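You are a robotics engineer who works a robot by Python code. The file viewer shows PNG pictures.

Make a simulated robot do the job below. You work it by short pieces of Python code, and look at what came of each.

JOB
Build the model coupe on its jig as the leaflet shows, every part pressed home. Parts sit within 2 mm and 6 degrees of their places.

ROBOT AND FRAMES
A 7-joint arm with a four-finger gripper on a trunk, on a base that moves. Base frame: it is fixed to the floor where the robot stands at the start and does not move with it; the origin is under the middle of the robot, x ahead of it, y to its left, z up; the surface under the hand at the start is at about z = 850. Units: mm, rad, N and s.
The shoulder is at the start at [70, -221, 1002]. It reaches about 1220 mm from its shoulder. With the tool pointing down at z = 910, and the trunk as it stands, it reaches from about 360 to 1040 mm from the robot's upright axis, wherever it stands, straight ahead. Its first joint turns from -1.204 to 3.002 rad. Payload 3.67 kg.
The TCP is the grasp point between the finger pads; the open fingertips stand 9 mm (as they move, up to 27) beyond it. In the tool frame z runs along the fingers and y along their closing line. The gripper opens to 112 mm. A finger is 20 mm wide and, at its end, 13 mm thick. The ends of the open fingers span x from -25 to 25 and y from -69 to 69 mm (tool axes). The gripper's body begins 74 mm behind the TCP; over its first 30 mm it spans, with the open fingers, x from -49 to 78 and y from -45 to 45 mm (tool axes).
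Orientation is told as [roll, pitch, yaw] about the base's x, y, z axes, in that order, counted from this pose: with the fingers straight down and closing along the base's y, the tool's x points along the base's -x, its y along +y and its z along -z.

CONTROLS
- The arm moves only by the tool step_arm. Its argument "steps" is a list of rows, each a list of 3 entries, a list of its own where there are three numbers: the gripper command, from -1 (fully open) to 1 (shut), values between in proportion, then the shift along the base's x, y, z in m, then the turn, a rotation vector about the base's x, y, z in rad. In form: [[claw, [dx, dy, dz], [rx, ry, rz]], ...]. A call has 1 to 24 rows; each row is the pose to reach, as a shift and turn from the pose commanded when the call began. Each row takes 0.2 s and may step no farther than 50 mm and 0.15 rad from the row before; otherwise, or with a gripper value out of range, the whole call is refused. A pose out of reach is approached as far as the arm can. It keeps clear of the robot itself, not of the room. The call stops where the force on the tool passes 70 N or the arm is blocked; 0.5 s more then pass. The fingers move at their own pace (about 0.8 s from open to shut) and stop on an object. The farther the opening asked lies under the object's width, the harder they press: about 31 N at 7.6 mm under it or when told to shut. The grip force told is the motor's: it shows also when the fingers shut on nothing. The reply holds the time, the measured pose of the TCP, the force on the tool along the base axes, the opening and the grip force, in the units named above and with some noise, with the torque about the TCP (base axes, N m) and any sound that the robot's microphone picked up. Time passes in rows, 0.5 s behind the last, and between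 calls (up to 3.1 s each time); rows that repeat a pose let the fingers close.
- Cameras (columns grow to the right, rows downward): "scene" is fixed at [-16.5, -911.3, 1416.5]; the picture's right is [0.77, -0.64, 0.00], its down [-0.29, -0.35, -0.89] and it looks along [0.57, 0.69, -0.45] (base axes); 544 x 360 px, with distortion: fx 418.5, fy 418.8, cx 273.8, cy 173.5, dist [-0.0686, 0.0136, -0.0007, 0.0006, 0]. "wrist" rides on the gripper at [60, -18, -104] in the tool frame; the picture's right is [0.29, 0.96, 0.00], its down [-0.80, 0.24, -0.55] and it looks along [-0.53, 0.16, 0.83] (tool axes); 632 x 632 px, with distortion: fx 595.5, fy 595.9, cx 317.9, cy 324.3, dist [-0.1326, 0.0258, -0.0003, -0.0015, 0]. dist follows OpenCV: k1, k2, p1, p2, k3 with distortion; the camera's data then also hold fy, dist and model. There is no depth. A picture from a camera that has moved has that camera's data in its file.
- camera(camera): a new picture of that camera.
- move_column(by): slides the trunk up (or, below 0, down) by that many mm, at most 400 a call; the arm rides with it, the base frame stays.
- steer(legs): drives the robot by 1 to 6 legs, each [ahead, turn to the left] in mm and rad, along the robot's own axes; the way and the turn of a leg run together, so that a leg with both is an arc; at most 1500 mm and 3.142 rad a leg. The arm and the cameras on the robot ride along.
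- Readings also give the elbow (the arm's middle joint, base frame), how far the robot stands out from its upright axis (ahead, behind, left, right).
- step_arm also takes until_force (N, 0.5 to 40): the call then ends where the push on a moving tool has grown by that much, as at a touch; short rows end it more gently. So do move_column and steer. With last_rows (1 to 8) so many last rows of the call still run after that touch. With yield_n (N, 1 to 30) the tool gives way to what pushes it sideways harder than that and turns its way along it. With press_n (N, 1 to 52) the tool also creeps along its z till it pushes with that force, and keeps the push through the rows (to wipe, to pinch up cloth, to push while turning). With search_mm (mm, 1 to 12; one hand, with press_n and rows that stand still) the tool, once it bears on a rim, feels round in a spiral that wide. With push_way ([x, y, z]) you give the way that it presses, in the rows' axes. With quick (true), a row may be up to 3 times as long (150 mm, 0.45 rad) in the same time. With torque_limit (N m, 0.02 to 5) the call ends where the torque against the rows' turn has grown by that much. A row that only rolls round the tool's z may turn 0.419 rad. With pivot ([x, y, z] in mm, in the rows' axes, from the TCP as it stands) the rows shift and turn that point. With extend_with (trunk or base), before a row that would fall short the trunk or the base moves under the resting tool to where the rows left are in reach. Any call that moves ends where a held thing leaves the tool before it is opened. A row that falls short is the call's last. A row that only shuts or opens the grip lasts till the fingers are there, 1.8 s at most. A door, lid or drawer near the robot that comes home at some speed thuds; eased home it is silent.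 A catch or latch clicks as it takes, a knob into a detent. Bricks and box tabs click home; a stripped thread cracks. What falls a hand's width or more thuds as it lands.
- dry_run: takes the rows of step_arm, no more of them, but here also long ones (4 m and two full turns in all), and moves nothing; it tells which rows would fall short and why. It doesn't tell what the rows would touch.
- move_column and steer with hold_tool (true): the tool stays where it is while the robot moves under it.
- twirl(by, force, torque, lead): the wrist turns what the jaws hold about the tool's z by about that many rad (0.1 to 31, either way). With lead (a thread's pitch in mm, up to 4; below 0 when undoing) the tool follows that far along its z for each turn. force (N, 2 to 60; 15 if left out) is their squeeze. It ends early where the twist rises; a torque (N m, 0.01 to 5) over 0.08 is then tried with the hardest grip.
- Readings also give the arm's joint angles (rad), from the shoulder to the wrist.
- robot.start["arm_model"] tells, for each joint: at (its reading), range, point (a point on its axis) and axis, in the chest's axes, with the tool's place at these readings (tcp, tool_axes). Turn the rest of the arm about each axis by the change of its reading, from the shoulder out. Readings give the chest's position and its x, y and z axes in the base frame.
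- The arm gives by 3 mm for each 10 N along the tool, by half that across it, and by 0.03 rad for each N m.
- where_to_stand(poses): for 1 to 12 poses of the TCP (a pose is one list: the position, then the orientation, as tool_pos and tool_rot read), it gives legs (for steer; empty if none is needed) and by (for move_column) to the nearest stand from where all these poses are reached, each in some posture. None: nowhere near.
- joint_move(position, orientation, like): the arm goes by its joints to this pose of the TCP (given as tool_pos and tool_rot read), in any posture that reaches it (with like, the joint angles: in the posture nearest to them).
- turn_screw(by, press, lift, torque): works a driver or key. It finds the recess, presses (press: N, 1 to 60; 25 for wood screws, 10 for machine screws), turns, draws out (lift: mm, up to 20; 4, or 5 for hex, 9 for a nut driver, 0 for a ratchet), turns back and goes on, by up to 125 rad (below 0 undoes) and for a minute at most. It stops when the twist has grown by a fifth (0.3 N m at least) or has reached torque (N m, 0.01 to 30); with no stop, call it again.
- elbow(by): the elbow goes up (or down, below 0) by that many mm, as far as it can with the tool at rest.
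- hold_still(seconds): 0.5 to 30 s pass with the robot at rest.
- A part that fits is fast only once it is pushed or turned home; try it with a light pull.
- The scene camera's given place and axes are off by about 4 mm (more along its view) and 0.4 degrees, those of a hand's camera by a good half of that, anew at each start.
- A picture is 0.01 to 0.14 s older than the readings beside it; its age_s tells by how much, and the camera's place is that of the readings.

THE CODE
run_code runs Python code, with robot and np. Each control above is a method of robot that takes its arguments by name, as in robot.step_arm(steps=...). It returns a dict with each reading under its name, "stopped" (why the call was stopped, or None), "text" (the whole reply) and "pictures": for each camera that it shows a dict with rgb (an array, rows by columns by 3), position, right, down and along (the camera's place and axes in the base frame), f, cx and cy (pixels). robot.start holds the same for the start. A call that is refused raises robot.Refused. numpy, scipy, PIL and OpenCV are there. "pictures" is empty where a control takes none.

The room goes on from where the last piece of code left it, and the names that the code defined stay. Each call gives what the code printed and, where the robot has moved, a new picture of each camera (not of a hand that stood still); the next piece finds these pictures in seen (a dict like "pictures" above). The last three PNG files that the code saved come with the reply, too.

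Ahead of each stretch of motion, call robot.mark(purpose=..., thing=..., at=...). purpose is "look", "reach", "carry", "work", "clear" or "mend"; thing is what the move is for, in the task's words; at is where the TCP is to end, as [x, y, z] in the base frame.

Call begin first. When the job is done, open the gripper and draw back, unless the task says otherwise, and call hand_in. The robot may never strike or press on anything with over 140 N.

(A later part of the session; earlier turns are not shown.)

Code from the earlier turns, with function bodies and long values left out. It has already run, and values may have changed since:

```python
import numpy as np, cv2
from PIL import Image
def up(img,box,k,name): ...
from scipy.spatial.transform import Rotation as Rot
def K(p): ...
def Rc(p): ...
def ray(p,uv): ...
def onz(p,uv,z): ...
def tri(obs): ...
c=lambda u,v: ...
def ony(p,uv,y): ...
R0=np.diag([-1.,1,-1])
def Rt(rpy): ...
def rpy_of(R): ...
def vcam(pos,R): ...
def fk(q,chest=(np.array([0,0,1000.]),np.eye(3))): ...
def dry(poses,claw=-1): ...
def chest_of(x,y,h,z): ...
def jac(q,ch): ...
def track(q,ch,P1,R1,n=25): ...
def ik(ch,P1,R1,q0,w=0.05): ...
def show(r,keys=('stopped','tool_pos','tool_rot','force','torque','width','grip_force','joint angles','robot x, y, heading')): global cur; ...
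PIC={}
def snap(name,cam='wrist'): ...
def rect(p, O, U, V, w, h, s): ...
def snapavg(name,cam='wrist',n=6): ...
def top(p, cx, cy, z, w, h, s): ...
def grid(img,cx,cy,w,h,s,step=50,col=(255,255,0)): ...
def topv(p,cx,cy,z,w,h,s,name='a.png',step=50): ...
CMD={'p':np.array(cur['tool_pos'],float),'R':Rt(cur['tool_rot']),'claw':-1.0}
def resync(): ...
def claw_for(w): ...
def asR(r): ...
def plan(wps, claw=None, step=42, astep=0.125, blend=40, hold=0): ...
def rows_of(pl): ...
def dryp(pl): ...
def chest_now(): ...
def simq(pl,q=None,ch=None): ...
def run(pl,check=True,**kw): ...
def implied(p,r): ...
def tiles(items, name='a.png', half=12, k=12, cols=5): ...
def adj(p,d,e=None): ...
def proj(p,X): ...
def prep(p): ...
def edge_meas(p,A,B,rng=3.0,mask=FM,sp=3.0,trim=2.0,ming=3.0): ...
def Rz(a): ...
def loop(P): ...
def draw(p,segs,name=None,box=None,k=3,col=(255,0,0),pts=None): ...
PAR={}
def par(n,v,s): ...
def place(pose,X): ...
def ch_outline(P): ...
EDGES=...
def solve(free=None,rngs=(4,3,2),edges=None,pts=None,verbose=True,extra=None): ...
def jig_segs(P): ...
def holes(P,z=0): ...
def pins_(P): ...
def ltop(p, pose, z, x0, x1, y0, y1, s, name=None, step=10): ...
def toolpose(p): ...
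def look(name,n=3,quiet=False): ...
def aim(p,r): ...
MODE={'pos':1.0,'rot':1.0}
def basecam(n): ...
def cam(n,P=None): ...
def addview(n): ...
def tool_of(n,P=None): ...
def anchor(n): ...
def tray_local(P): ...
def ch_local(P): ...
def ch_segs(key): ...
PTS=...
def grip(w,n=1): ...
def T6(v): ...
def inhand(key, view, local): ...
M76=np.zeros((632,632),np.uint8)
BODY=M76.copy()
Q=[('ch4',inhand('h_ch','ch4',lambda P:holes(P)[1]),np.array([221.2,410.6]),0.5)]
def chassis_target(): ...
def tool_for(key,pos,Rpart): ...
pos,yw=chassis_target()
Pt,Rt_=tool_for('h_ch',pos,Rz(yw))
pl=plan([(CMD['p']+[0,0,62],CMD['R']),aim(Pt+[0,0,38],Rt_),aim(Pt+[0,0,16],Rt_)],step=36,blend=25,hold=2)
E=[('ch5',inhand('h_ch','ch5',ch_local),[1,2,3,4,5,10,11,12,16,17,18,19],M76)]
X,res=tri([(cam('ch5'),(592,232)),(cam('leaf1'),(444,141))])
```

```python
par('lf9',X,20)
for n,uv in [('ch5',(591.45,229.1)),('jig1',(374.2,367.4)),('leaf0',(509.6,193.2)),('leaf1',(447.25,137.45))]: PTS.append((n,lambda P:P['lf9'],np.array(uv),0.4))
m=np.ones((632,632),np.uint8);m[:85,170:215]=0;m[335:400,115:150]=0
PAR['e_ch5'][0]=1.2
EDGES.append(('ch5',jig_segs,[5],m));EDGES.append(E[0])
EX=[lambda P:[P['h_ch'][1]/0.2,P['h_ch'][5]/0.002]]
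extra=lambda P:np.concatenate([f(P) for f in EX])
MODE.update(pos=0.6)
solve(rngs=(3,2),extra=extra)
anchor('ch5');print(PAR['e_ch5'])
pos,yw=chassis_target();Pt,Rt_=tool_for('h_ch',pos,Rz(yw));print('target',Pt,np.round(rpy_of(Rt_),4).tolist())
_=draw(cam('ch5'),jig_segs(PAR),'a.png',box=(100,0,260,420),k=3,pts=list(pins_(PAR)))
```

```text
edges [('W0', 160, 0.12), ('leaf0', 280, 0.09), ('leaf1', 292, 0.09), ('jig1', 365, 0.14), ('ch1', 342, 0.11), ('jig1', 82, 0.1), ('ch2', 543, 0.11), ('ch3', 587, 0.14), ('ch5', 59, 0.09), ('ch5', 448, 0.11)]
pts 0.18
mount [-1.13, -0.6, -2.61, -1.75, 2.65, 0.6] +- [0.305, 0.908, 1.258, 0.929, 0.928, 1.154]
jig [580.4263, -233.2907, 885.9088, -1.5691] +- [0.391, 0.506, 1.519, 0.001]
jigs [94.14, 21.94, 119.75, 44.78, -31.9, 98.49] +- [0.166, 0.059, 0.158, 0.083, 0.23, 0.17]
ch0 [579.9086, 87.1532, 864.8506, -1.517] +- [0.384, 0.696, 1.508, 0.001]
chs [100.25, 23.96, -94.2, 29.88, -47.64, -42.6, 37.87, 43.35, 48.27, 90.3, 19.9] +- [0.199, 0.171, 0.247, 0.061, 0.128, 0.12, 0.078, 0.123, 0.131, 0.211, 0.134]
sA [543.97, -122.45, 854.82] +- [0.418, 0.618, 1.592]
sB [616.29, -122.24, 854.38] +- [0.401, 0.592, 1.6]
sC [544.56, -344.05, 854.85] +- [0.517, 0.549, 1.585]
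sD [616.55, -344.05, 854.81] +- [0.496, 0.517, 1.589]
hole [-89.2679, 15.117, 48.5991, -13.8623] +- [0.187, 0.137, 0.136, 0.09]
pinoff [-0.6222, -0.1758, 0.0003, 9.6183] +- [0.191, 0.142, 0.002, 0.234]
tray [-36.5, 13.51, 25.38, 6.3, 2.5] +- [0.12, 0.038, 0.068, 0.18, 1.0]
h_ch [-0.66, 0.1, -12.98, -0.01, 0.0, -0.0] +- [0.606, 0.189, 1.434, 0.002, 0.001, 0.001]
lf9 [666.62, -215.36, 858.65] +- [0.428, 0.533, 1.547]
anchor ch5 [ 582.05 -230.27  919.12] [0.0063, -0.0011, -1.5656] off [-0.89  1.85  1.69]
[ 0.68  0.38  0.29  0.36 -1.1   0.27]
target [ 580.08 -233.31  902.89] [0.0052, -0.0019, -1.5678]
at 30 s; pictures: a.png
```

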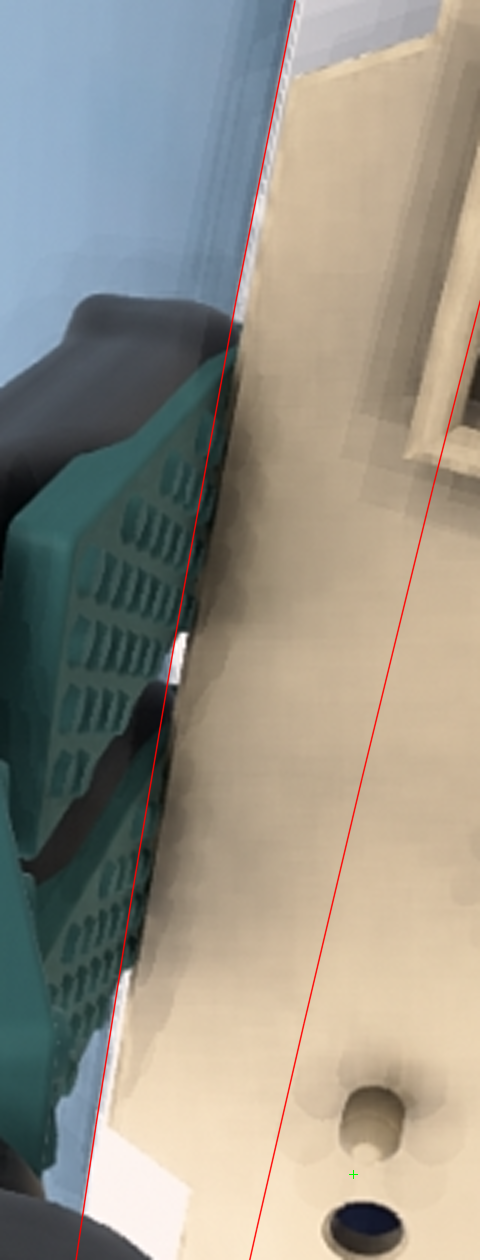

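```python
run(plan([aim(Pt+[0,0,12],Rt_)],step=6,hold=2))
p=look('ch6')
uv=proj(cam('ch6'),PAR['lf9'])[0]
tiles([('ch6',p,uv),('hole',p,(221,410))],half=20,k=12,cols=2)
E6=[('ch6',jig_segs,[5],m)]
solve(free=['e_ch6'],rngs=(6,2),edges=E6,pts=[]);anchor('ch6');print(proj(cam('ch6'),PAR['lf9'])[0])
```

```text
stopped: None; tool_pos: [581.6, -235.4, 915.5]; tool_rot: [0.005, -0.001, -1.566]; force: [0.7, -0.3, -0.8]; torque: [-0.03, -0.01, 0.01]; width: 75.7; grip_force: 30.9; joint angles: [2.353, 0.702, -1.11, 2.009, 1.189, -0.487, -0.227]; robot x, y, heading: [-3.7, 325.7, 0.533]
  >> mean force: [0.15, -0.35, -0.62] | joints allow a turn about the tool's z of: [3.316, -4.189]
  err vs cmd [ 0.63 -0.24  2.3 ] [0.4 0.6 1.8] mrad
ch6 cam-implied tool [ 580.55 -235.2   914.55] [0.0043, -0.0028, -1.5658] - cmd [-0.42 -0.04  1.35] [-1.4  1.3  1.9] - reading [-1.05  0.2  -0.95]
edges [('ch6', 61, 0.11)]
anchor ch6 [ 580.55 -235.32  915.19] [0.0041, -0.0019, -1.5658] off [-0.42 -0.16  2.  ]
[609.27 221.84]
at 30 s; pictures: scene, wrist, a.png
```

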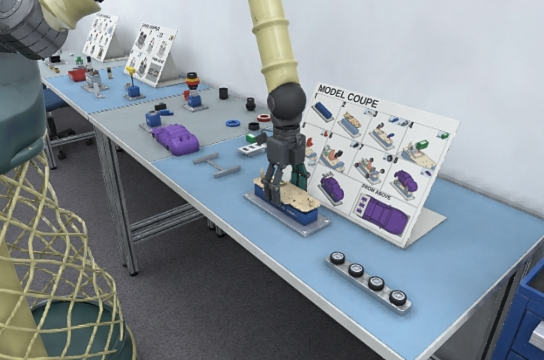

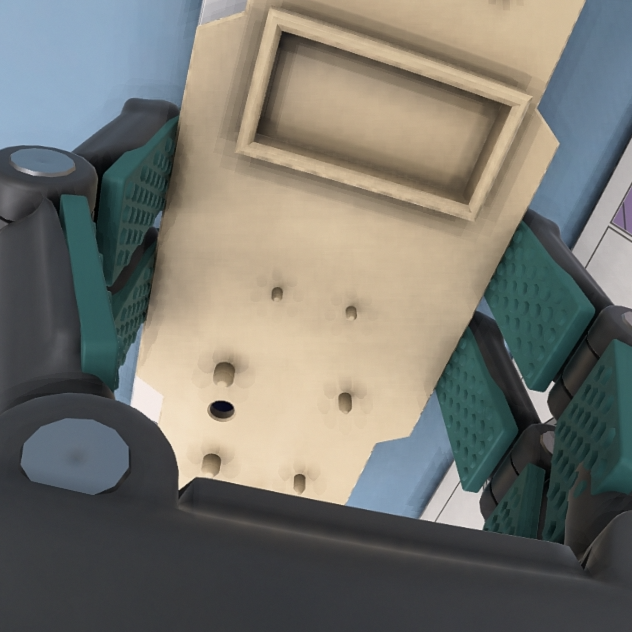

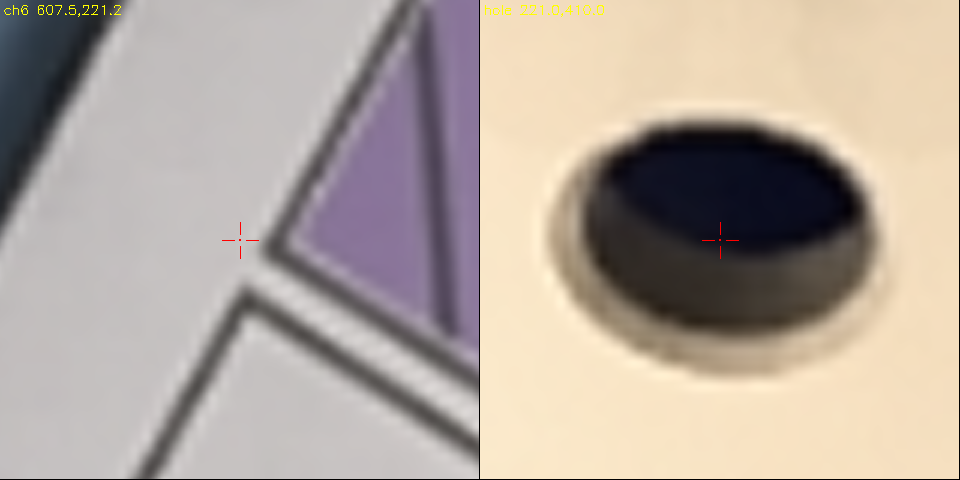

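```python
solve(free=['e_ch6'],rngs=(2,),edges=E6,pts=[('ch6',lambda P:P['lf9'],np.array([608.9,223.5]),0.4)]);anchor('ch6')
robot.mark(purpose='work',thing='chassis',at=Pt.round(1).tolist())
a_=aim(Pt,Rt_);print(a_[0]-CMD['p'])
def seq(ps_,R): return [(CMD['claw'],np.array(p_,float),R) for p_ in ps_]
r=run(seq([a_[0]+[0,0,z] for z in (11,10.5,9,7,5,3,1,-1,-3,-5)],a_[1]),check=False,until_force=8)
p=look('ch7')
```

```text
edges [('ch6', 61, 0.12)]
pts 0.06
anchor ch6 [ 580.53 -234.9   914.99] [0.004, -0.0015, -1.5658] off [-0.45  0.26  1.79]
[ -0.45   1.6  -12.1 ]
stopped: stopped in row 10: the force on the tool changed by as much as was asked; the commanded pose now lies on the row's line, as far along as the tool got; tool_pos: [579.4, -234.2, 903.2]; tool_rot: [0.006, 0.001, -1.569]; force: [2.1, -0.4, -0.2]; torque: [-0.02, -0.02, 0.0]; width: 75.7; grip_force: 31.0; joint angles: [2.354, 0.724, -1.091, 2.002, 1.197, -0.464, -0.236]; robot x, y, heading: [-3.7, 325.7, 0.533]
  >> joints allow a turn about the tool's z of: [3.316, -4.189] | stopped in row 10: the force on the tool changed by as much as was asked; the commanded pose now lies on the row's line, as far along as the tool got
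ch7 cam-implied tool [ 580.52 -233.1   903.58] [0.0081, -0.0005, -1.568] - cmd [1.12 1.1  0.38] [-1.5 -2.1  1. ] - reading [1.12 1.1  0.38]
at 33 s; pictures: scene, wrist
```

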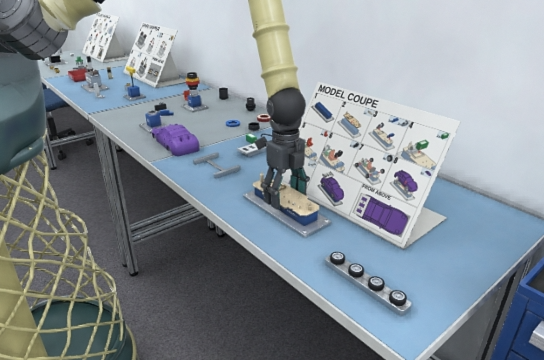

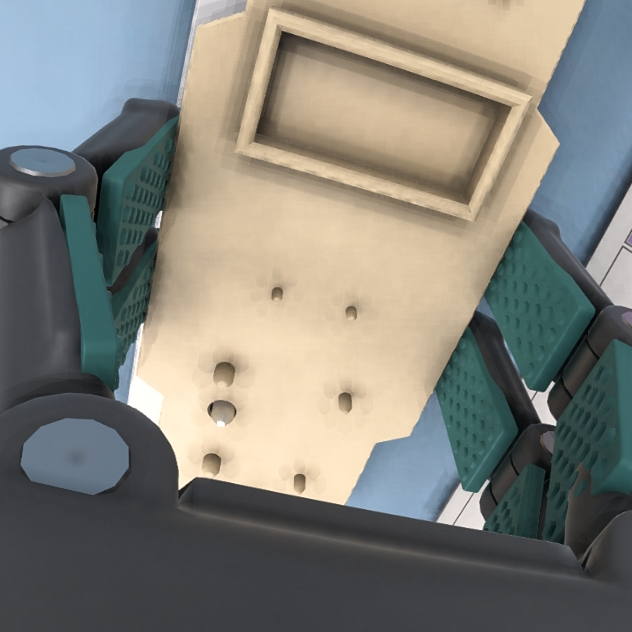

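```python
def press(n,rows=5,**kw):
    r=robot.step_arm(steps=[[CMD['claw'],[0,0,0],[0,0,0]]]*rows,press_n=n,**kw);show(r);resync();return r
press(20,6)
p=look('ch8')
tiles([('7',PIC['ch7'],(221,410)),('8',p,(221,410))],half=22,k=12,cols=2)
```

```text
stopped: None; tool_pos: [579.4, -234.2, 903.1]; tool_rot: [0.008, -0.001, -1.569]; force: [3.6, -2.6, 19.0]; torque: [0.04, 0.03, -0.07]; width: 75.7; grip_force: 30.8; joint angles: [2.353, 0.728, -1.089, 1.998, 1.196, -0.464, -0.232]; robot x, y, heading: [-3.7, 325.7, 0.532]
  >> mean force: [2.36, -1.04, 17.12] | joints allow a turn about the tool's z of: [3.316, -4.189]
ch8 cam-implied tool [ 580.48 -233.12  903.56] [0.0087, -0.0016, -1.568] - cmd [1.08 1.08 0.46] [-0.6 -0.7  1. ] - reading [1.08 1.08 0.46]
at 34 s; pictures: scene, wrist, a.png
```

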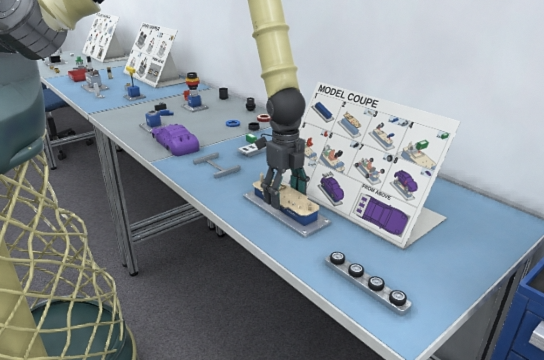

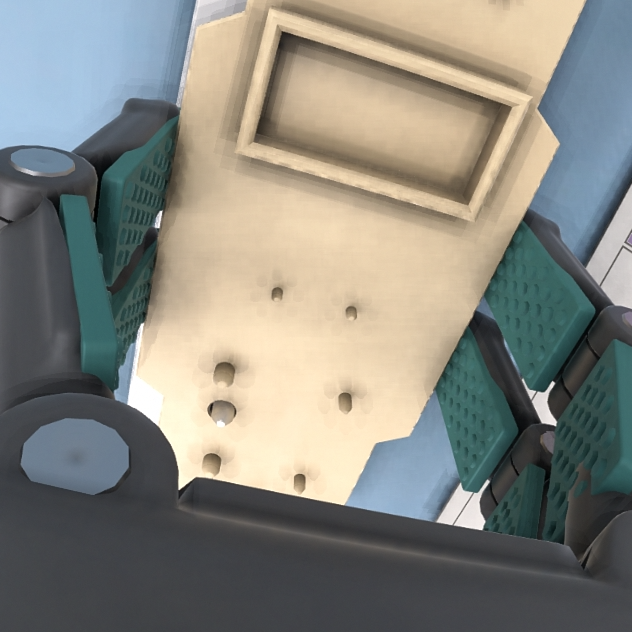

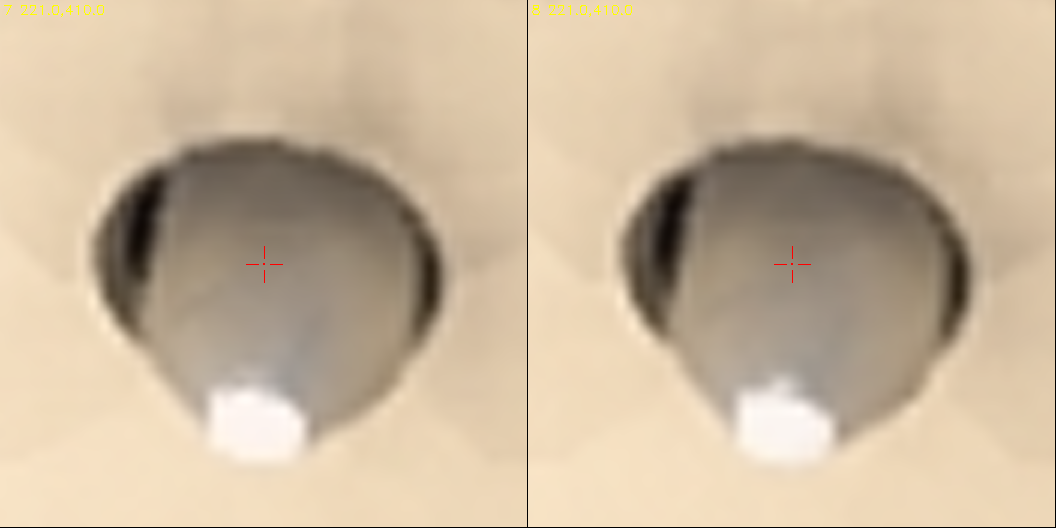

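```python
c8=cam('ch8');H=inhand('h_ch','ch8',lambda P:holes(P)[1])(PAR)
for h in (4,5,5.6,6,7): print(h,proj(c8,H+[0,0,h])[0],proj(c8,H)[0])
def rel(ds,**kw):
    r=robot.step_arm(steps=[[CMD['claw'],(np.array(d,float)/1000).tolist(),[0,0,0]] for d in ds],**kw);show(r)
    if r['stopped'] or 'press_n' in kw: resync()
    else: CMD['p']=CMD['p']+np.array(ds[-1],float)
    return r
r=rel([[0,0,z] for z in (2,4,6,7.5,7.5,7.5,7.5)])
```

```text
4 [219.95 420.14] [221.84 409.93]
5 [219.47 422.76] [221.84 409.93]
5.6 [219.18 424.34] [221.84 409.93]
6 [218.99 425.4 ] [221.84 409.93]
7 [218.49 428.07] [221.84 409.93]
stopped: None; tool_pos: [579.4, -234.3, 903.3]; tool_rot: [0.006, 0.001, -1.569]; force: [2.4, 1.7, -0.4]; torque: [0.02, 0.0, -0.06]; width: 75.7; grip_force: 31.2; joint angles: [2.358, 0.726, -1.093, 2.002, 1.196, -0.463, -0.234]; robot x, y, heading: [-3.7, 325.7, 0.533]
  >> mean force: [2.78, 1.27, -0.68] | joints allow a turn about the tool's z of: [3.316, -4.189]
at 36 s; pictures: scene, wrist
```

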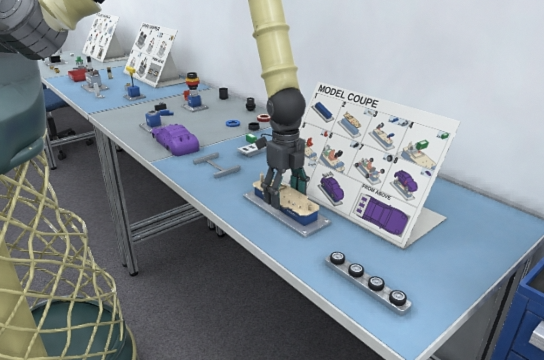

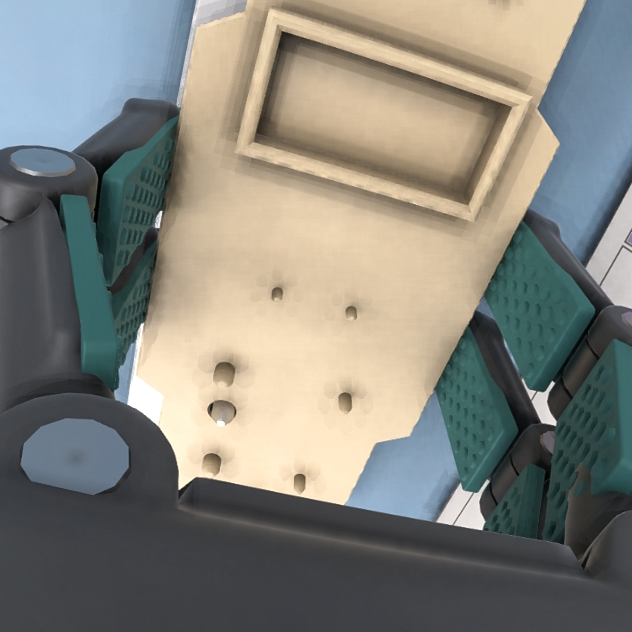

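```python
r=rel([[0,0,z] for z in (1,2,2,2)])
p=look('ch9')
tiles([('8',PIC['ch8'],(221,410)),('9',p,(221,410))],half=22,k=12,cols=2)
```

```text
stopped: None; tool_pos: [579.2, -234.1, 904.5]; tool_rot: [0.006, 0.001, -1.569]; force: [1.4, -0.5, -0.2]; torque: [-0.03, 0.01, -0.04]; width: 75.7; grip_force: 31.0; joint angles: [2.356, 0.723, -1.093, 2.002, 1.194, -0.464, -0.232]; robot x, y, heading: [-3.7, 325.7, 0.532]
  >> mean force: [1.89, 0.14, -0.52] | joints allow a turn about the tool's z of: [3.316, -4.189]
ch9 cam-implied tool [ 579.65 -232.42  904.02] [0.0064, -0.0, -1.5661] - cmd [ 0.25  1.78 -8.58] [1.  1.6 2.9] - reading [ 0.45  1.68 -0.48]
at 37 s; pictures: scene, wrist, a.png
```

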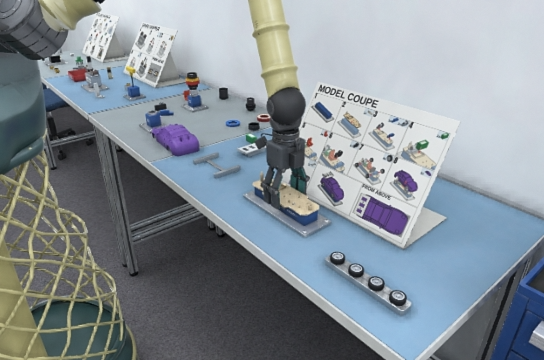

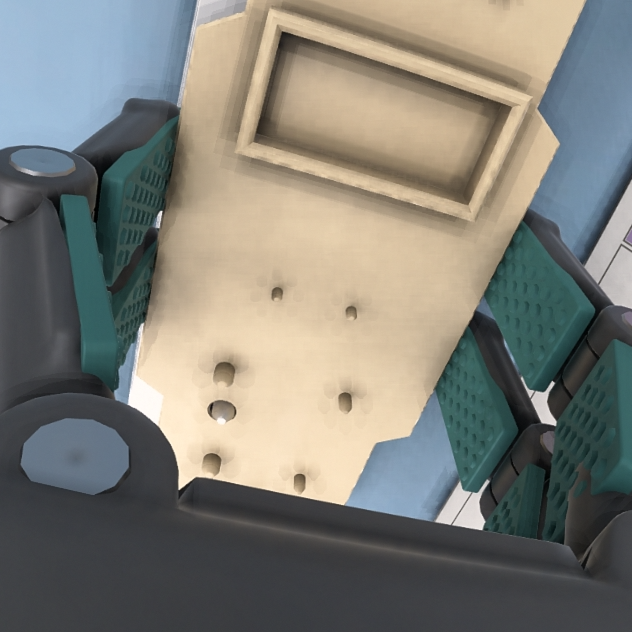

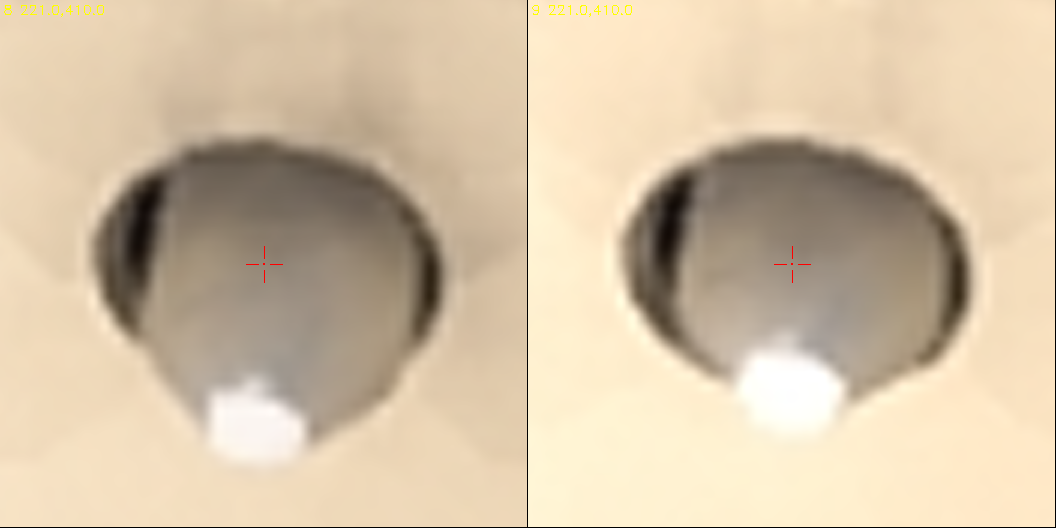

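```python
press(38,14)
p=look('ch10')
tiles([('8',PIC['ch8'],(221,410)),('10',p,(221,410))],half=22,k=12,cols=2)
```

```text
stopped: None; tool_pos: [581.4, -233.7, 891.9]; tool_rot: [0.011, -0.004, -1.569]; force: [0.2, 2.8, 29.2]; torque: [-0.15, -0.06, -0.1]; width: 75.4; grip_force: 31.0; joint angles: [2.358, 0.752, -1.072, 1.99, 1.206, -0.435, -0.244]; robot x, y, heading: [-3.7, 325.7, 0.533]
  >> mean force: [0.9, -0.88, 28.46] | joints allow a turn about the tool's z of: [3.316, -4.363]
ch10 cam-implied tool [ 580.69 -232.24  892.24] [0.0128, -0.0034, -1.5699] - cmd [-0.71  1.46  0.34] [ 0.6 -1.8 -0.9] - reading [-0.71  1.46  0.34]
at 40 s; pictures: scene, wrist, a.png
```

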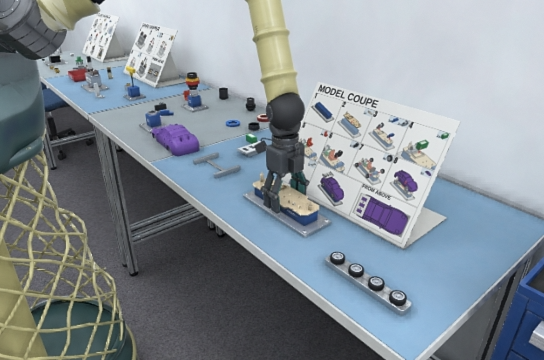

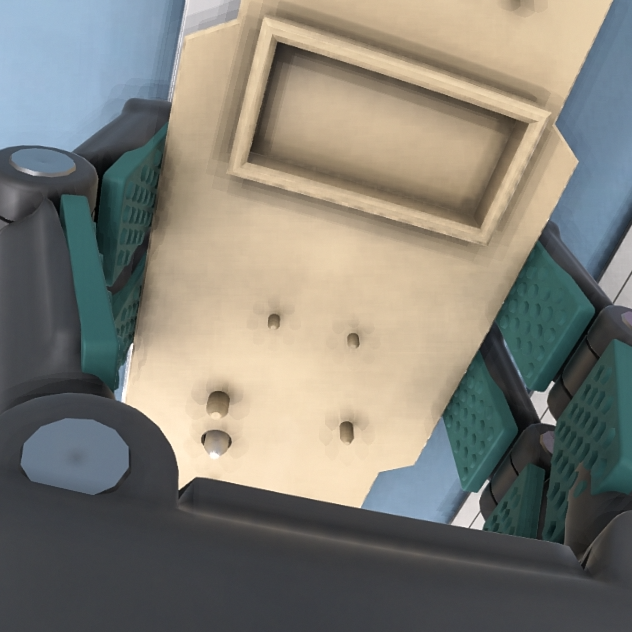

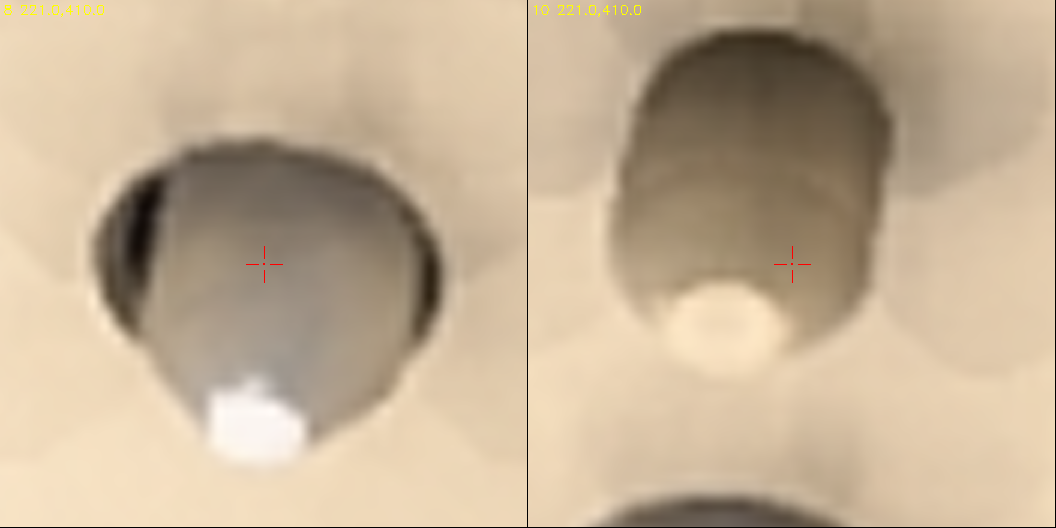

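```python
par('h_ch10',[0,0,-2,0,0,0],[5,5,5,.02,.02,.02])
M10=BODY.copy();cv2.fillPoly(M10,[np.array([(0,90),(190,90),(150,330),(120,340),(110,400),(0,400)],np.int32),np.array([(530,215),(632,215),(632,632),(480,632),(435,425)],np.int32)],1)
E=[('ch10',inhand('h_ch10','ch10',ch_local),[1,2,3,4,5,10,11,12,16,17,18,19],M10)]
solve(free=['h_ch10'],rngs=(12,5,2),edges=E,pts=[]);print(np.round(PAR['h_ch10'],4).tolist())
H=inhand('h_ch10','ch10',lambda P:holes(P)[1])(PAR);print(H)
tiles([(f'h{h}',p,proj(cam('ch10'),H+[0,0,h])[0]) for h in (0,5.3,6.3)],half=20,k=10,cols=3)
r=rel([[0,0,z] for z in (3,6,9,11.5,13.5,13.5,13.5,13.5)])
```

```text
edges [('ch10', 434, 0.22)]
h_ch10 [-0.41, 0.07, -1.63, -0.02, 0.01, -0.0] +- [0.021, 0.022, 0.089, 0.003, 0.001, 0.001]
[-0.4071, 0.0715, -1.6252, -0.019, 0.006, -0.0008]
[ 567.38 -281.32  890.39]
stopped: None; tool_pos: [580.4, -233.3, 894.9]; tool_rot: [0.008, 0.0, -1.57]; force: [2.1, 1.3, 0.0]; torque: [0.0, -0.01, -0.05]; width: 75.4; grip_force: 31.3; joint angles: [2.358, 0.744, -1.079, 1.995, 1.196, -0.443, -0.236]; robot x, y, heading: [-3.7, 325.7, 0.533]
  >> mean force: [1.82, 0.36, -0.52] | joints allow a turn about the tool's z of: [3.316, -4.189]
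at 41 s; pictures: scene, wrist, a.png
```

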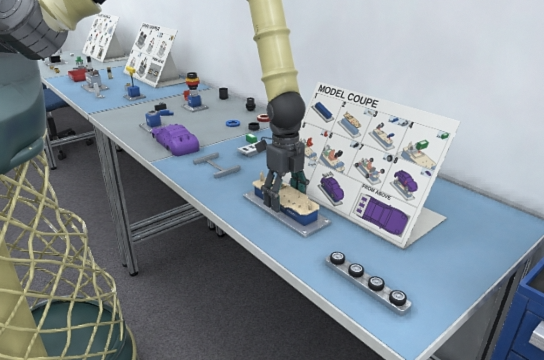

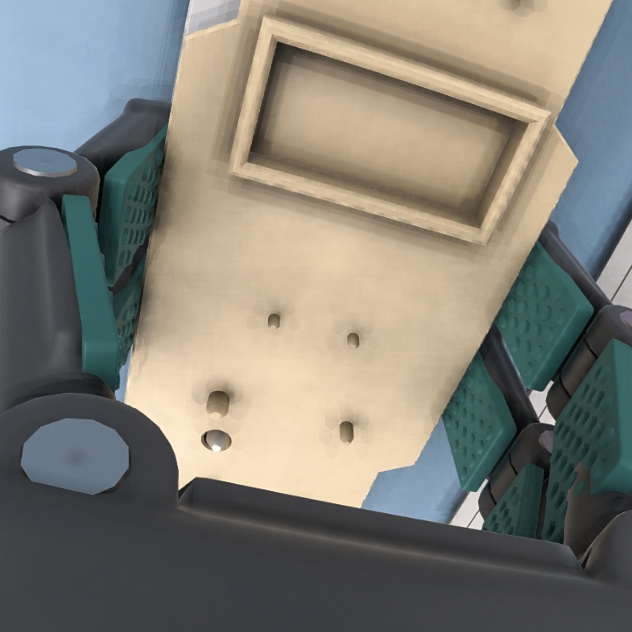

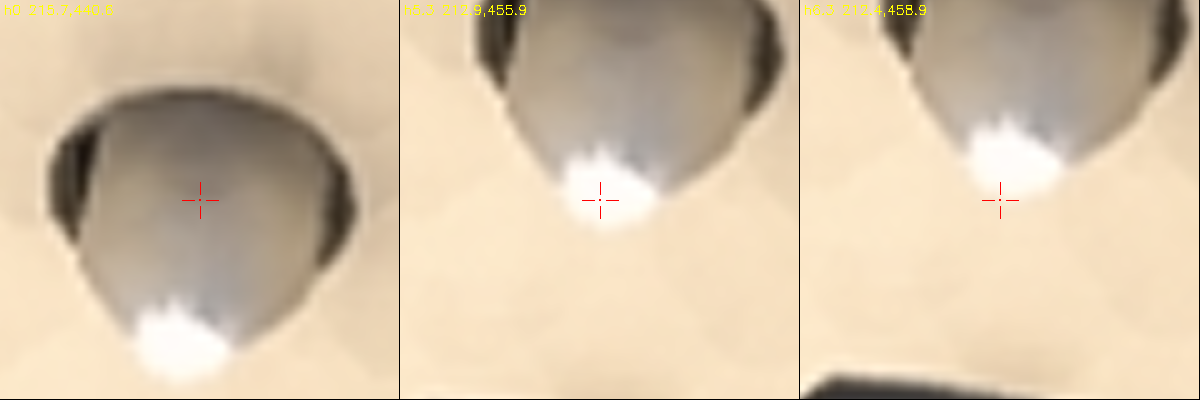

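```python
robot.mark(purpose='carry',thing='chassis',at=[580,-233,892])
r=rel([[0,0,z] for z in (-2,-4,-4)])
robot.mark(purpose='clear',thing='chassis',at=[592,-160,1010])
grip(92);resync()
run(plan([(CMD['p']+[0,0,55],CMD['R']),([592,-160,1010],[0,0.1,-1.45])],step=36,blend=25))
p=look('cj1')
par('cj',[*chassis_target()[0],chassis_target()[1]],[2,2,2,.01])
_=draw(cam('cj1'),list(ch_segs('cj')(PAR))+jig_segs(PAR),'a.png',k=2)
for n in ('over1','over2'): addview(n)
a=grid(top(cam('over1'),915,165,862,110,110,6),915,165,110,110,6,20);b=grid(top(cam('over2'),915,165,862,110,110,6),915,165,110,110,6,20)
Image.fromarray(np.hstack([a,b])).save('b.png')
```

```text
stopped: None; tool_pos: [580.0, -234.0, 892.7]; tool_rot: [0.008, -0.002, -1.568]; force: [-0.6, 1.3, 5.2]; torque: [0.35, -0.14, 0.04]; width: 75.4; grip_force: 30.8; joint angles: [2.36, 0.749, -1.073, 1.993, 1.201, -0.433, -0.243]; robot x, y, heading: [-3.7, 325.7, 0.533]
  >> joints allow a turn about the tool's z of: [3.316, -4.189]
stopped: None; tool_pos: [580.2, -234.9, 892.1]; tool_rot: [0.01, -0.002, -1.57]; force: [-0.6, -0.3, -0.4]; torque: [0.02, 0.01, 0.0]; width: 92.3; grip_force: 0.0; joint angles: [2.36, 0.749, -1.072, 1.993, 1.203, -0.431, -0.243]; robot x, y, heading: [-3.7, 325.7, 0.533]
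  >> mean force: [0.06, 0.53, 0.37] | joints allow a turn about the tool's z of: [3.316, -4.189]
stopped: None; tool_pos: [592.7, -157.3, 1007.8]; tool_rot: [-0.003, 0.098, -1.456]; force: [0.2, 0.0, 0.1]; torque: [0.04, -0.02, 0.0]; width: 92.3; grip_force: 0.1; joint angles: [2.409, 0.483, -1.157, 2.114, 1.037, -0.667, -0.134]; robot x, y, heading: [-3.7, 325.7, 0.533]
  >> joints allow a turn about the tool's z of: [3.316, -3.84]
  err vs cmd [ 0.7  2.7 -2.2] [-2.3  2.7 -5.7] mrad
cj1 cam-implied tool [ 593.06 -157.51 1006.65] [-0.004, 0.0976, -1.4542] - cmd [ 1.06  2.49 -3.35] [-2.8  3.7 -3.8] - reading [ 0.36 -0.21 -1.15]
at 46 s; pictures: scene, wrist, a.png, b.png
```

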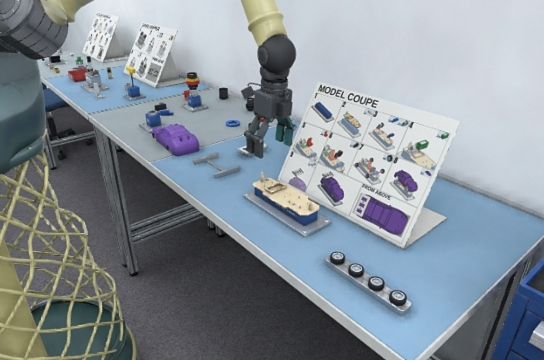

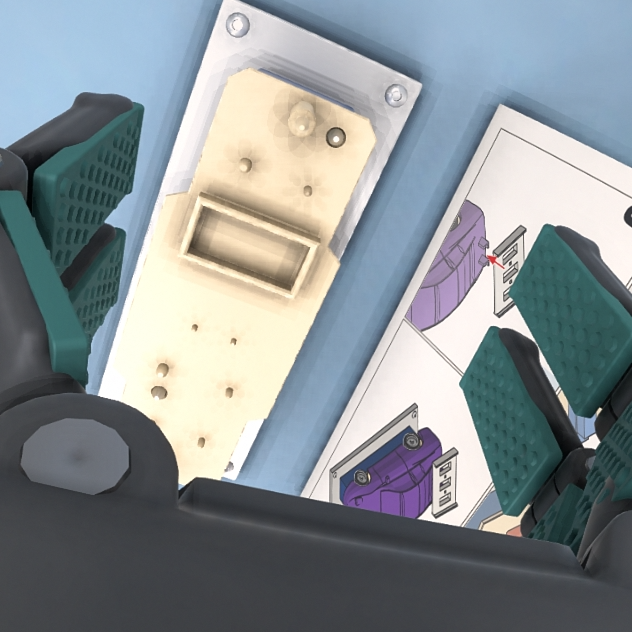

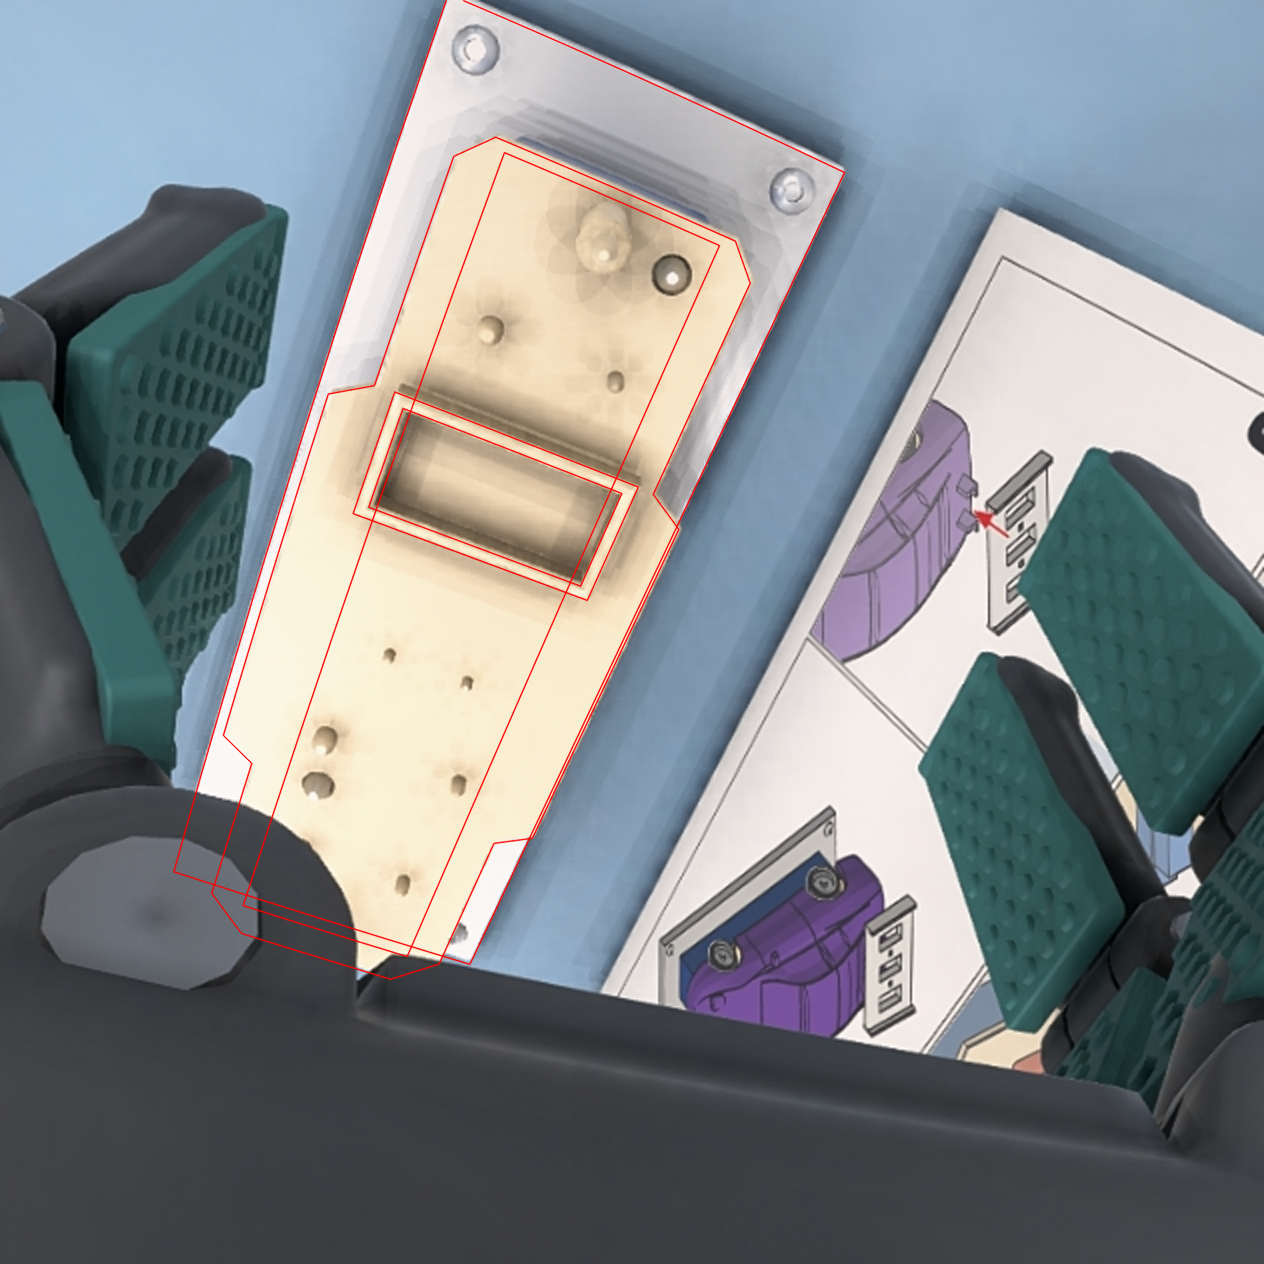

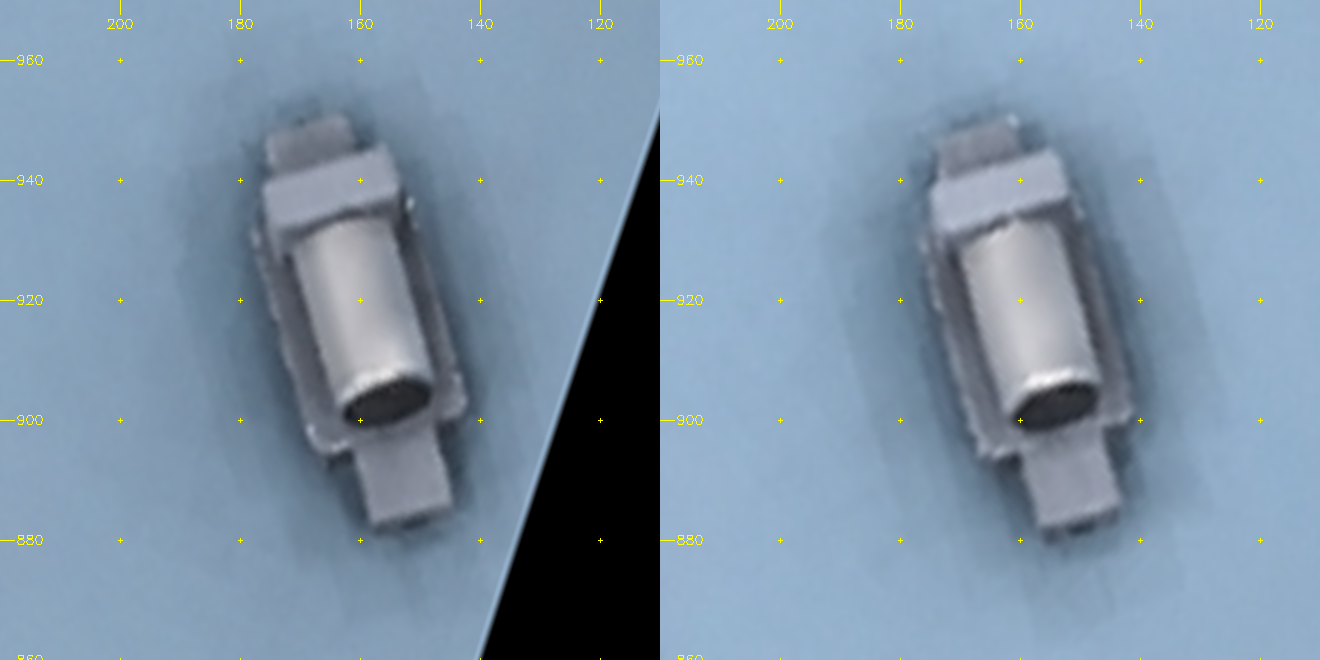

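```python
MODE.update(pos=0.75)
M92=BODY.copy();cv2.fillPoly(M92,[np.array([(0,85),(150,90),(130,230),(130,290),(95,390),(0,400)],np.int32),np.array([(548,218),(632,218),(632,632),(510,530),(452,385),(492,320),(505,295)],np.int32)],1)
EDGES+=[('cj1',ch_segs('cj'),[0,1,2,3,4,5,11,12,13,14,15,16,17,19],M92),('cj1',jig_segs,[5,6,7],M92)]
PTS+=[('cj1',lambda P:P['lf9'],np.array([404.2,319.5]),0.6),('cj1',lambda P:P['sA'],np.array([237.6,24.6]),0.5),('cj1',lambda P:P['sB'],np.array([395.8,94.8]),0.5)]
EX.append(lambda P:[(P['cj'][2]-P['jig'][2]-4.1)/0.2])
solve(free=['e_cj1','cj'],rngs=(4,),edges=EDGES[-2:],pts=PTS[-3:],verbose=False)
solve(rngs=(3,2),extra=extra)
PEG={'rR':[-66.5,-13,5],'rL':[-66.5,13,5],'sR':[8.3,-9,4],'sL':[8.3,9,4],'dR':[34.3,-16,6],'dL':[34.3,16,6],'fR':[67.5,-13,5.5],'fL':[67.5,13,5.5],'pR':[-92,0,33],'pF':[90.5,0,22]}
it=[]
for n,key in (('ch1','ch0'),('ch2','ch0'),('ch3','ch0'),('cj1','cj'),('jig1','ch0')):
    for k_,X in PEG.items():
        uv=proj(cam(n),place(PAR[key],X))[0]
        if 3<uv[0]<629 and 3<uv[1]<629 and not BODY[int(uv[1])-3,int(uv[0])]: it.append((n+k_,PIC[n],uv))
tiles(it,half=10,k=10,cols=8)
```

```text
edges [('W0', 160, 0.1), ('leaf0', 272, 0.08), ('leaf1', 289, 0.11), ('jig1', 365, 0.13), ('ch1', 343, 0.13), ('jig1', 82, 0.1), ('ch2', 544, 0.11), ('ch3', 587, 0.14), ('ch5', 59, 0.1), ('ch5', 447, 0.13), ('cj1', 368, 0.23), ('cj1', 302, 0.16)]
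pts 0.23
mount [-1.15, -0.29, -2.6, -1.93, 2.59, 0.54] +- [0.29, 0.766, 1.057, 0.883, 0.887, 1.117]
jig [580.4544, -233.0938, 886.2949, -1.5693] +- [0.35, 0.474, 1.171, 0.001]
jigs [94.21, 21.93, 119.79, 44.77, -31.77, 98.42] +- [0.167, 0.058, 0.145, 0.072, 0.221, 0.163]
ch0 [580.0384, 87.1644, 865.5042, -1.517] +- [0.372, 0.65, 1.22, 0.001]
chs [100.13, 23.76, -94.04, 29.83, -47.49, -42.48, 37.81, 43.34, 48.25, 90.21, 19.88] +- [0.165, 0.121, 0.187, 0.05, 0.108, 0.103, 0.064, 0.108, 0.114, 0.186, 0.132]
sA [544.26, -122.29, 855.2] +- [0.362, 0.562, 1.254]
sB [616.29, -122.11, 854.79] +- [0.349, 0.534, 1.259]
sC [544.59, -343.87, 855.23] +- [0.471, 0.522, 1.247]
sD [616.55, -343.86, 855.21] +- [0.455, 0.488, 1.248]
hole [-89.1171, 15.1025, 48.5953, -13.84] +- [0.173, 0.137, 0.129, 0.088]
pinoff [-0.6552, -0.1651, 0.0001, 9.6315] +- [0.186, 0.142, 0.002, 0.232]
tray [-36.38, 13.48, 25.32, 6.39, 2.5] +- [0.106, 0.033, 0.056, 0.169, 1.0]
h_ch [-0.61, 0.13, -12.63, -0.0, 0.0, -0.0] +- [0.551, 0.188, 1.153, 0.002, 0.001, 0.001]
lf9 [666.63, -215.48, 859.22] +- [0.384, 0.5, 1.228]
h_ch10 [0.0, 0.0, -2.0, 0.0, 0.0, 0.0] +- [5.0, 5.0, 5.0, 0.02, 0.02, 0.02]
cj [580.5302, -232.5881, 890.3506, -1.5687] +- [0.348, 0.514, 1.168, 0.002]
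at 46 s; pictures: a.png
```

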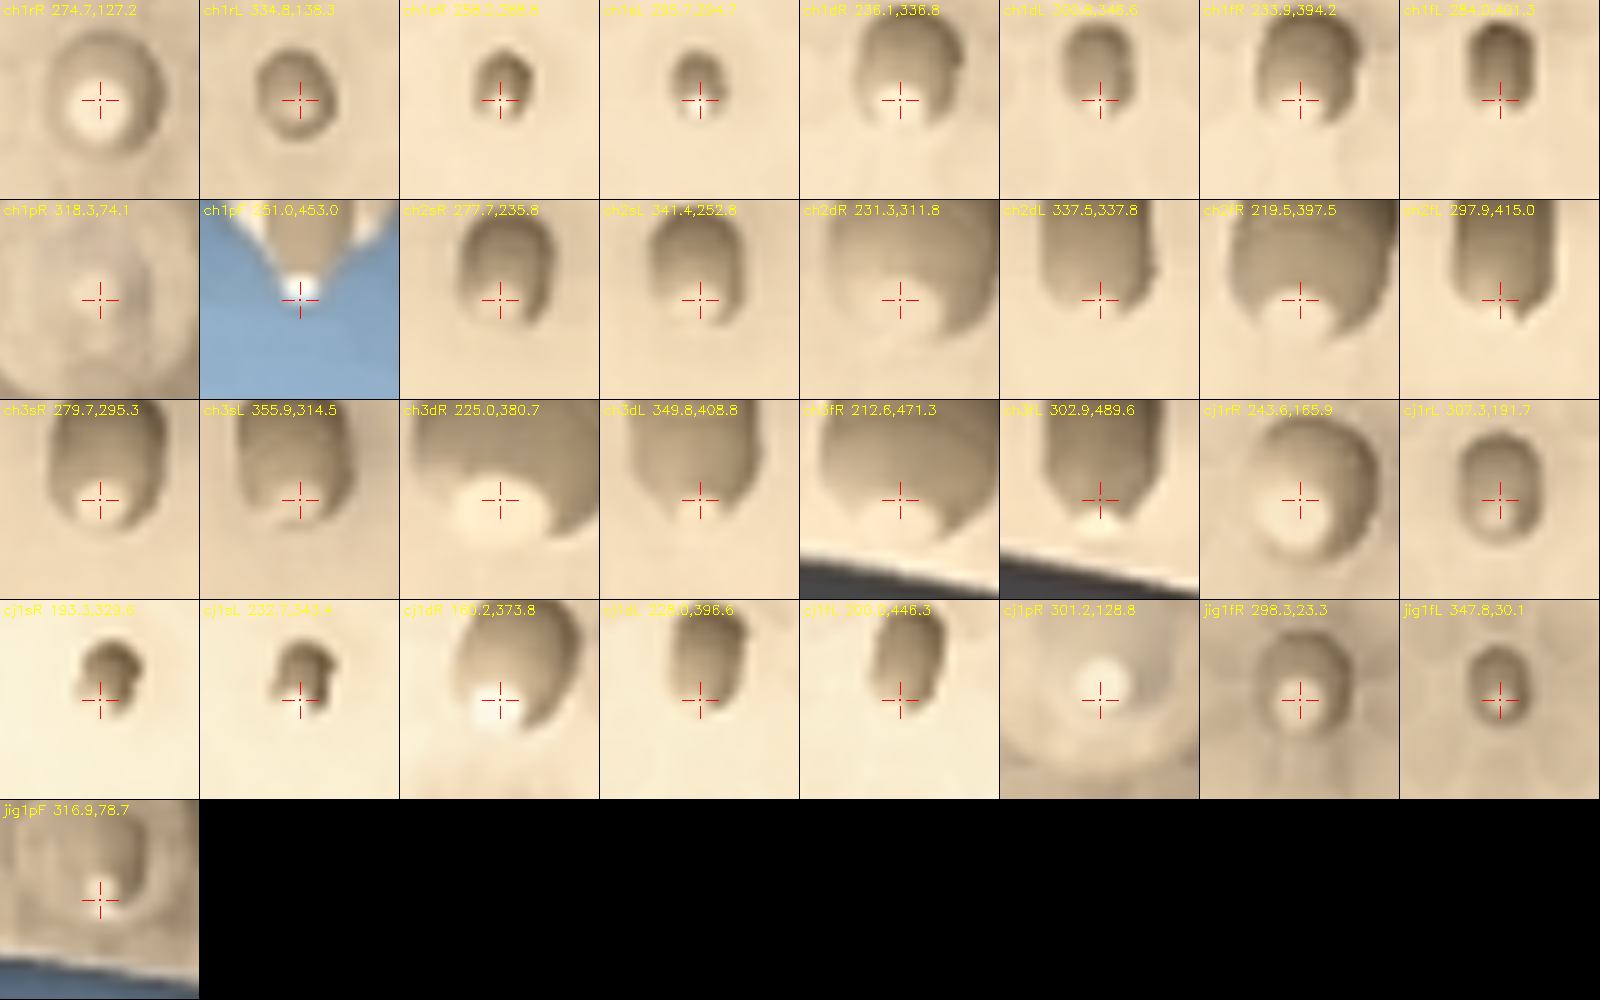

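```python
offs={'ch1':dict(rR=(0,.8),rL=(0,.7),sR=(0,.3),sL=(0,.4),dR=(0,.6),dL=(0,1),fR=(0,.8),fL=(0,1.2),pR=(-.5,-.7),pF=(.1,-1)),'ch2':dict(sR=(0,.6),sL=(0,.5),dR=(.2,.8),fR=(0,1.5),fL=(0,2)),'ch3':dict(sR=(.2,.3),sL=(0,.2),dR=(.2,1.2),dL=(0,1.4),fR=(0,1.5),fL=(-.1,2.4)),'cj1':dict(rR=(-.5,1.2),rL=(-.3,1.3),sR=(0,0),dR=(-.3,.3),pR=(.2,-1.6)),'jig1':dict(fR=(0,.3),fL=(0,.8),pF=(0,-.7))}
def lcam(n,pose):
    p=cam(n);R=Rz(pose[3]);q=dict(p);q['position']=R.T@(p['position']-pose[:3]);q['right'],q['down'],q['along']=Rc(p)@R;return q
for k_,X in PEG.items():
    obs=[]
    for n in offs:
        if k_ in offs[n]:
            q=lcam(n,PAR['cj' if n=='cj1' else 'ch0']);obs.append((q,proj(q,X)[0]+offs[n][k_]))
    print(k_,*tri(obs))
robot.mark(purpose='reach',thing='rear axle with motor',at=[905,158,965])
pl=plan([([640,0,1040],[0,0.05,-0.8]),([880,152,975],[0,0,0.05])],claw=claw_for(70),blend=80);print(len(pl),dryp(pl));print(simq(pl)[::3])
q=vcam([880,152,975],Rt([0,0,0.05]));print(proj(q,[[884,152,855],[950,168,855]]))
print([np.round(x[1]).tolist() for x in pl])
```

```text
rR [-66.34 -12.97   6.34] [array([-0.1, -0. ]), array([0.1, 0. ])]
rL [-66.44  12.89   6.81] [array([-0., -0.]), array([0., 0.])]
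sR [ 8.64 -8.95  3.52] [array([ 0.1, -0. ]), array([-0. , -0.2]), array([-0.2, -0.1]), array([0.1, 0.2])]
sL [8.64 9.1  3.59] [array([ 0.1, -0.1]), array([-0.1, -0. ]), array([-0.1,  0.1])]
dR [ 34.47 -15.95   6.17] [array([ 0. , -0.1]), array([-0.2,  0. ]), array([-0.2, -0.2]), array([0.2, 0.2])]
dL [34.87 16.14  5.9 ] [array([ 0.1, -0. ]), array([-0.2,  0.1])]
fR [ 67.57 -12.93   6.06] [array([ 0. , -0.1]), array([-0.1, -0.1]), array([-0.1,  0.2]), array([0.1, 0.1])]
fL [67.78 13.06  6.15] [array([ 0., -0.]), array([-0.1,  0. ]), array([-0.,  0.]), array([0.1, 0. ])]
pR [-92.15  -0.07  30.82] [array([0.2, 0. ]), array([-0.2, -0.1])]
pF [90.29 -0.03 21.46] [array([-0., -0.]), array([0., 0.])]
14 every row is in reach
[[ 2.42  0.46 -1.14  2.13  1.02 -0.66 -0.17]
 [ 2.44  0.32 -1.    2.19  0.96 -0.58 -0.32]
 [ 2.41  0.23 -0.85  2.15  0.89 -0.55 -0.41]
 [ 2.31  0.2  -0.71  1.96  0.8  -0.57 -0.49]
 [ 2.19  0.19 -0.61  1.73  0.7  -0.63 -0.58]]
[[313.21 143.35]
 [297.93 295.49]]
[[597.0, -144.0, 1013.0], [606.0, -115.0, 1018.0], [614.0, -85.0, 1024.0], [623.0, -56.0, 1029.0], [635.0, -28.0, 1033.0], [654.0, -2.0, 1033.0], [678.0, 22.0, 1029.0], [709.0, 43.0, 1021.0], [742.0, 64.0, 1013.0], [774.0, 85.0, 1004.0], [807.0, 106.0, 995.0], [840.0, 127.0, 986.0], [867.0, 144.0, 979.0], [880.0, 152.0, 975.0]]
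at 46 s; pictures: scene, wrist
```

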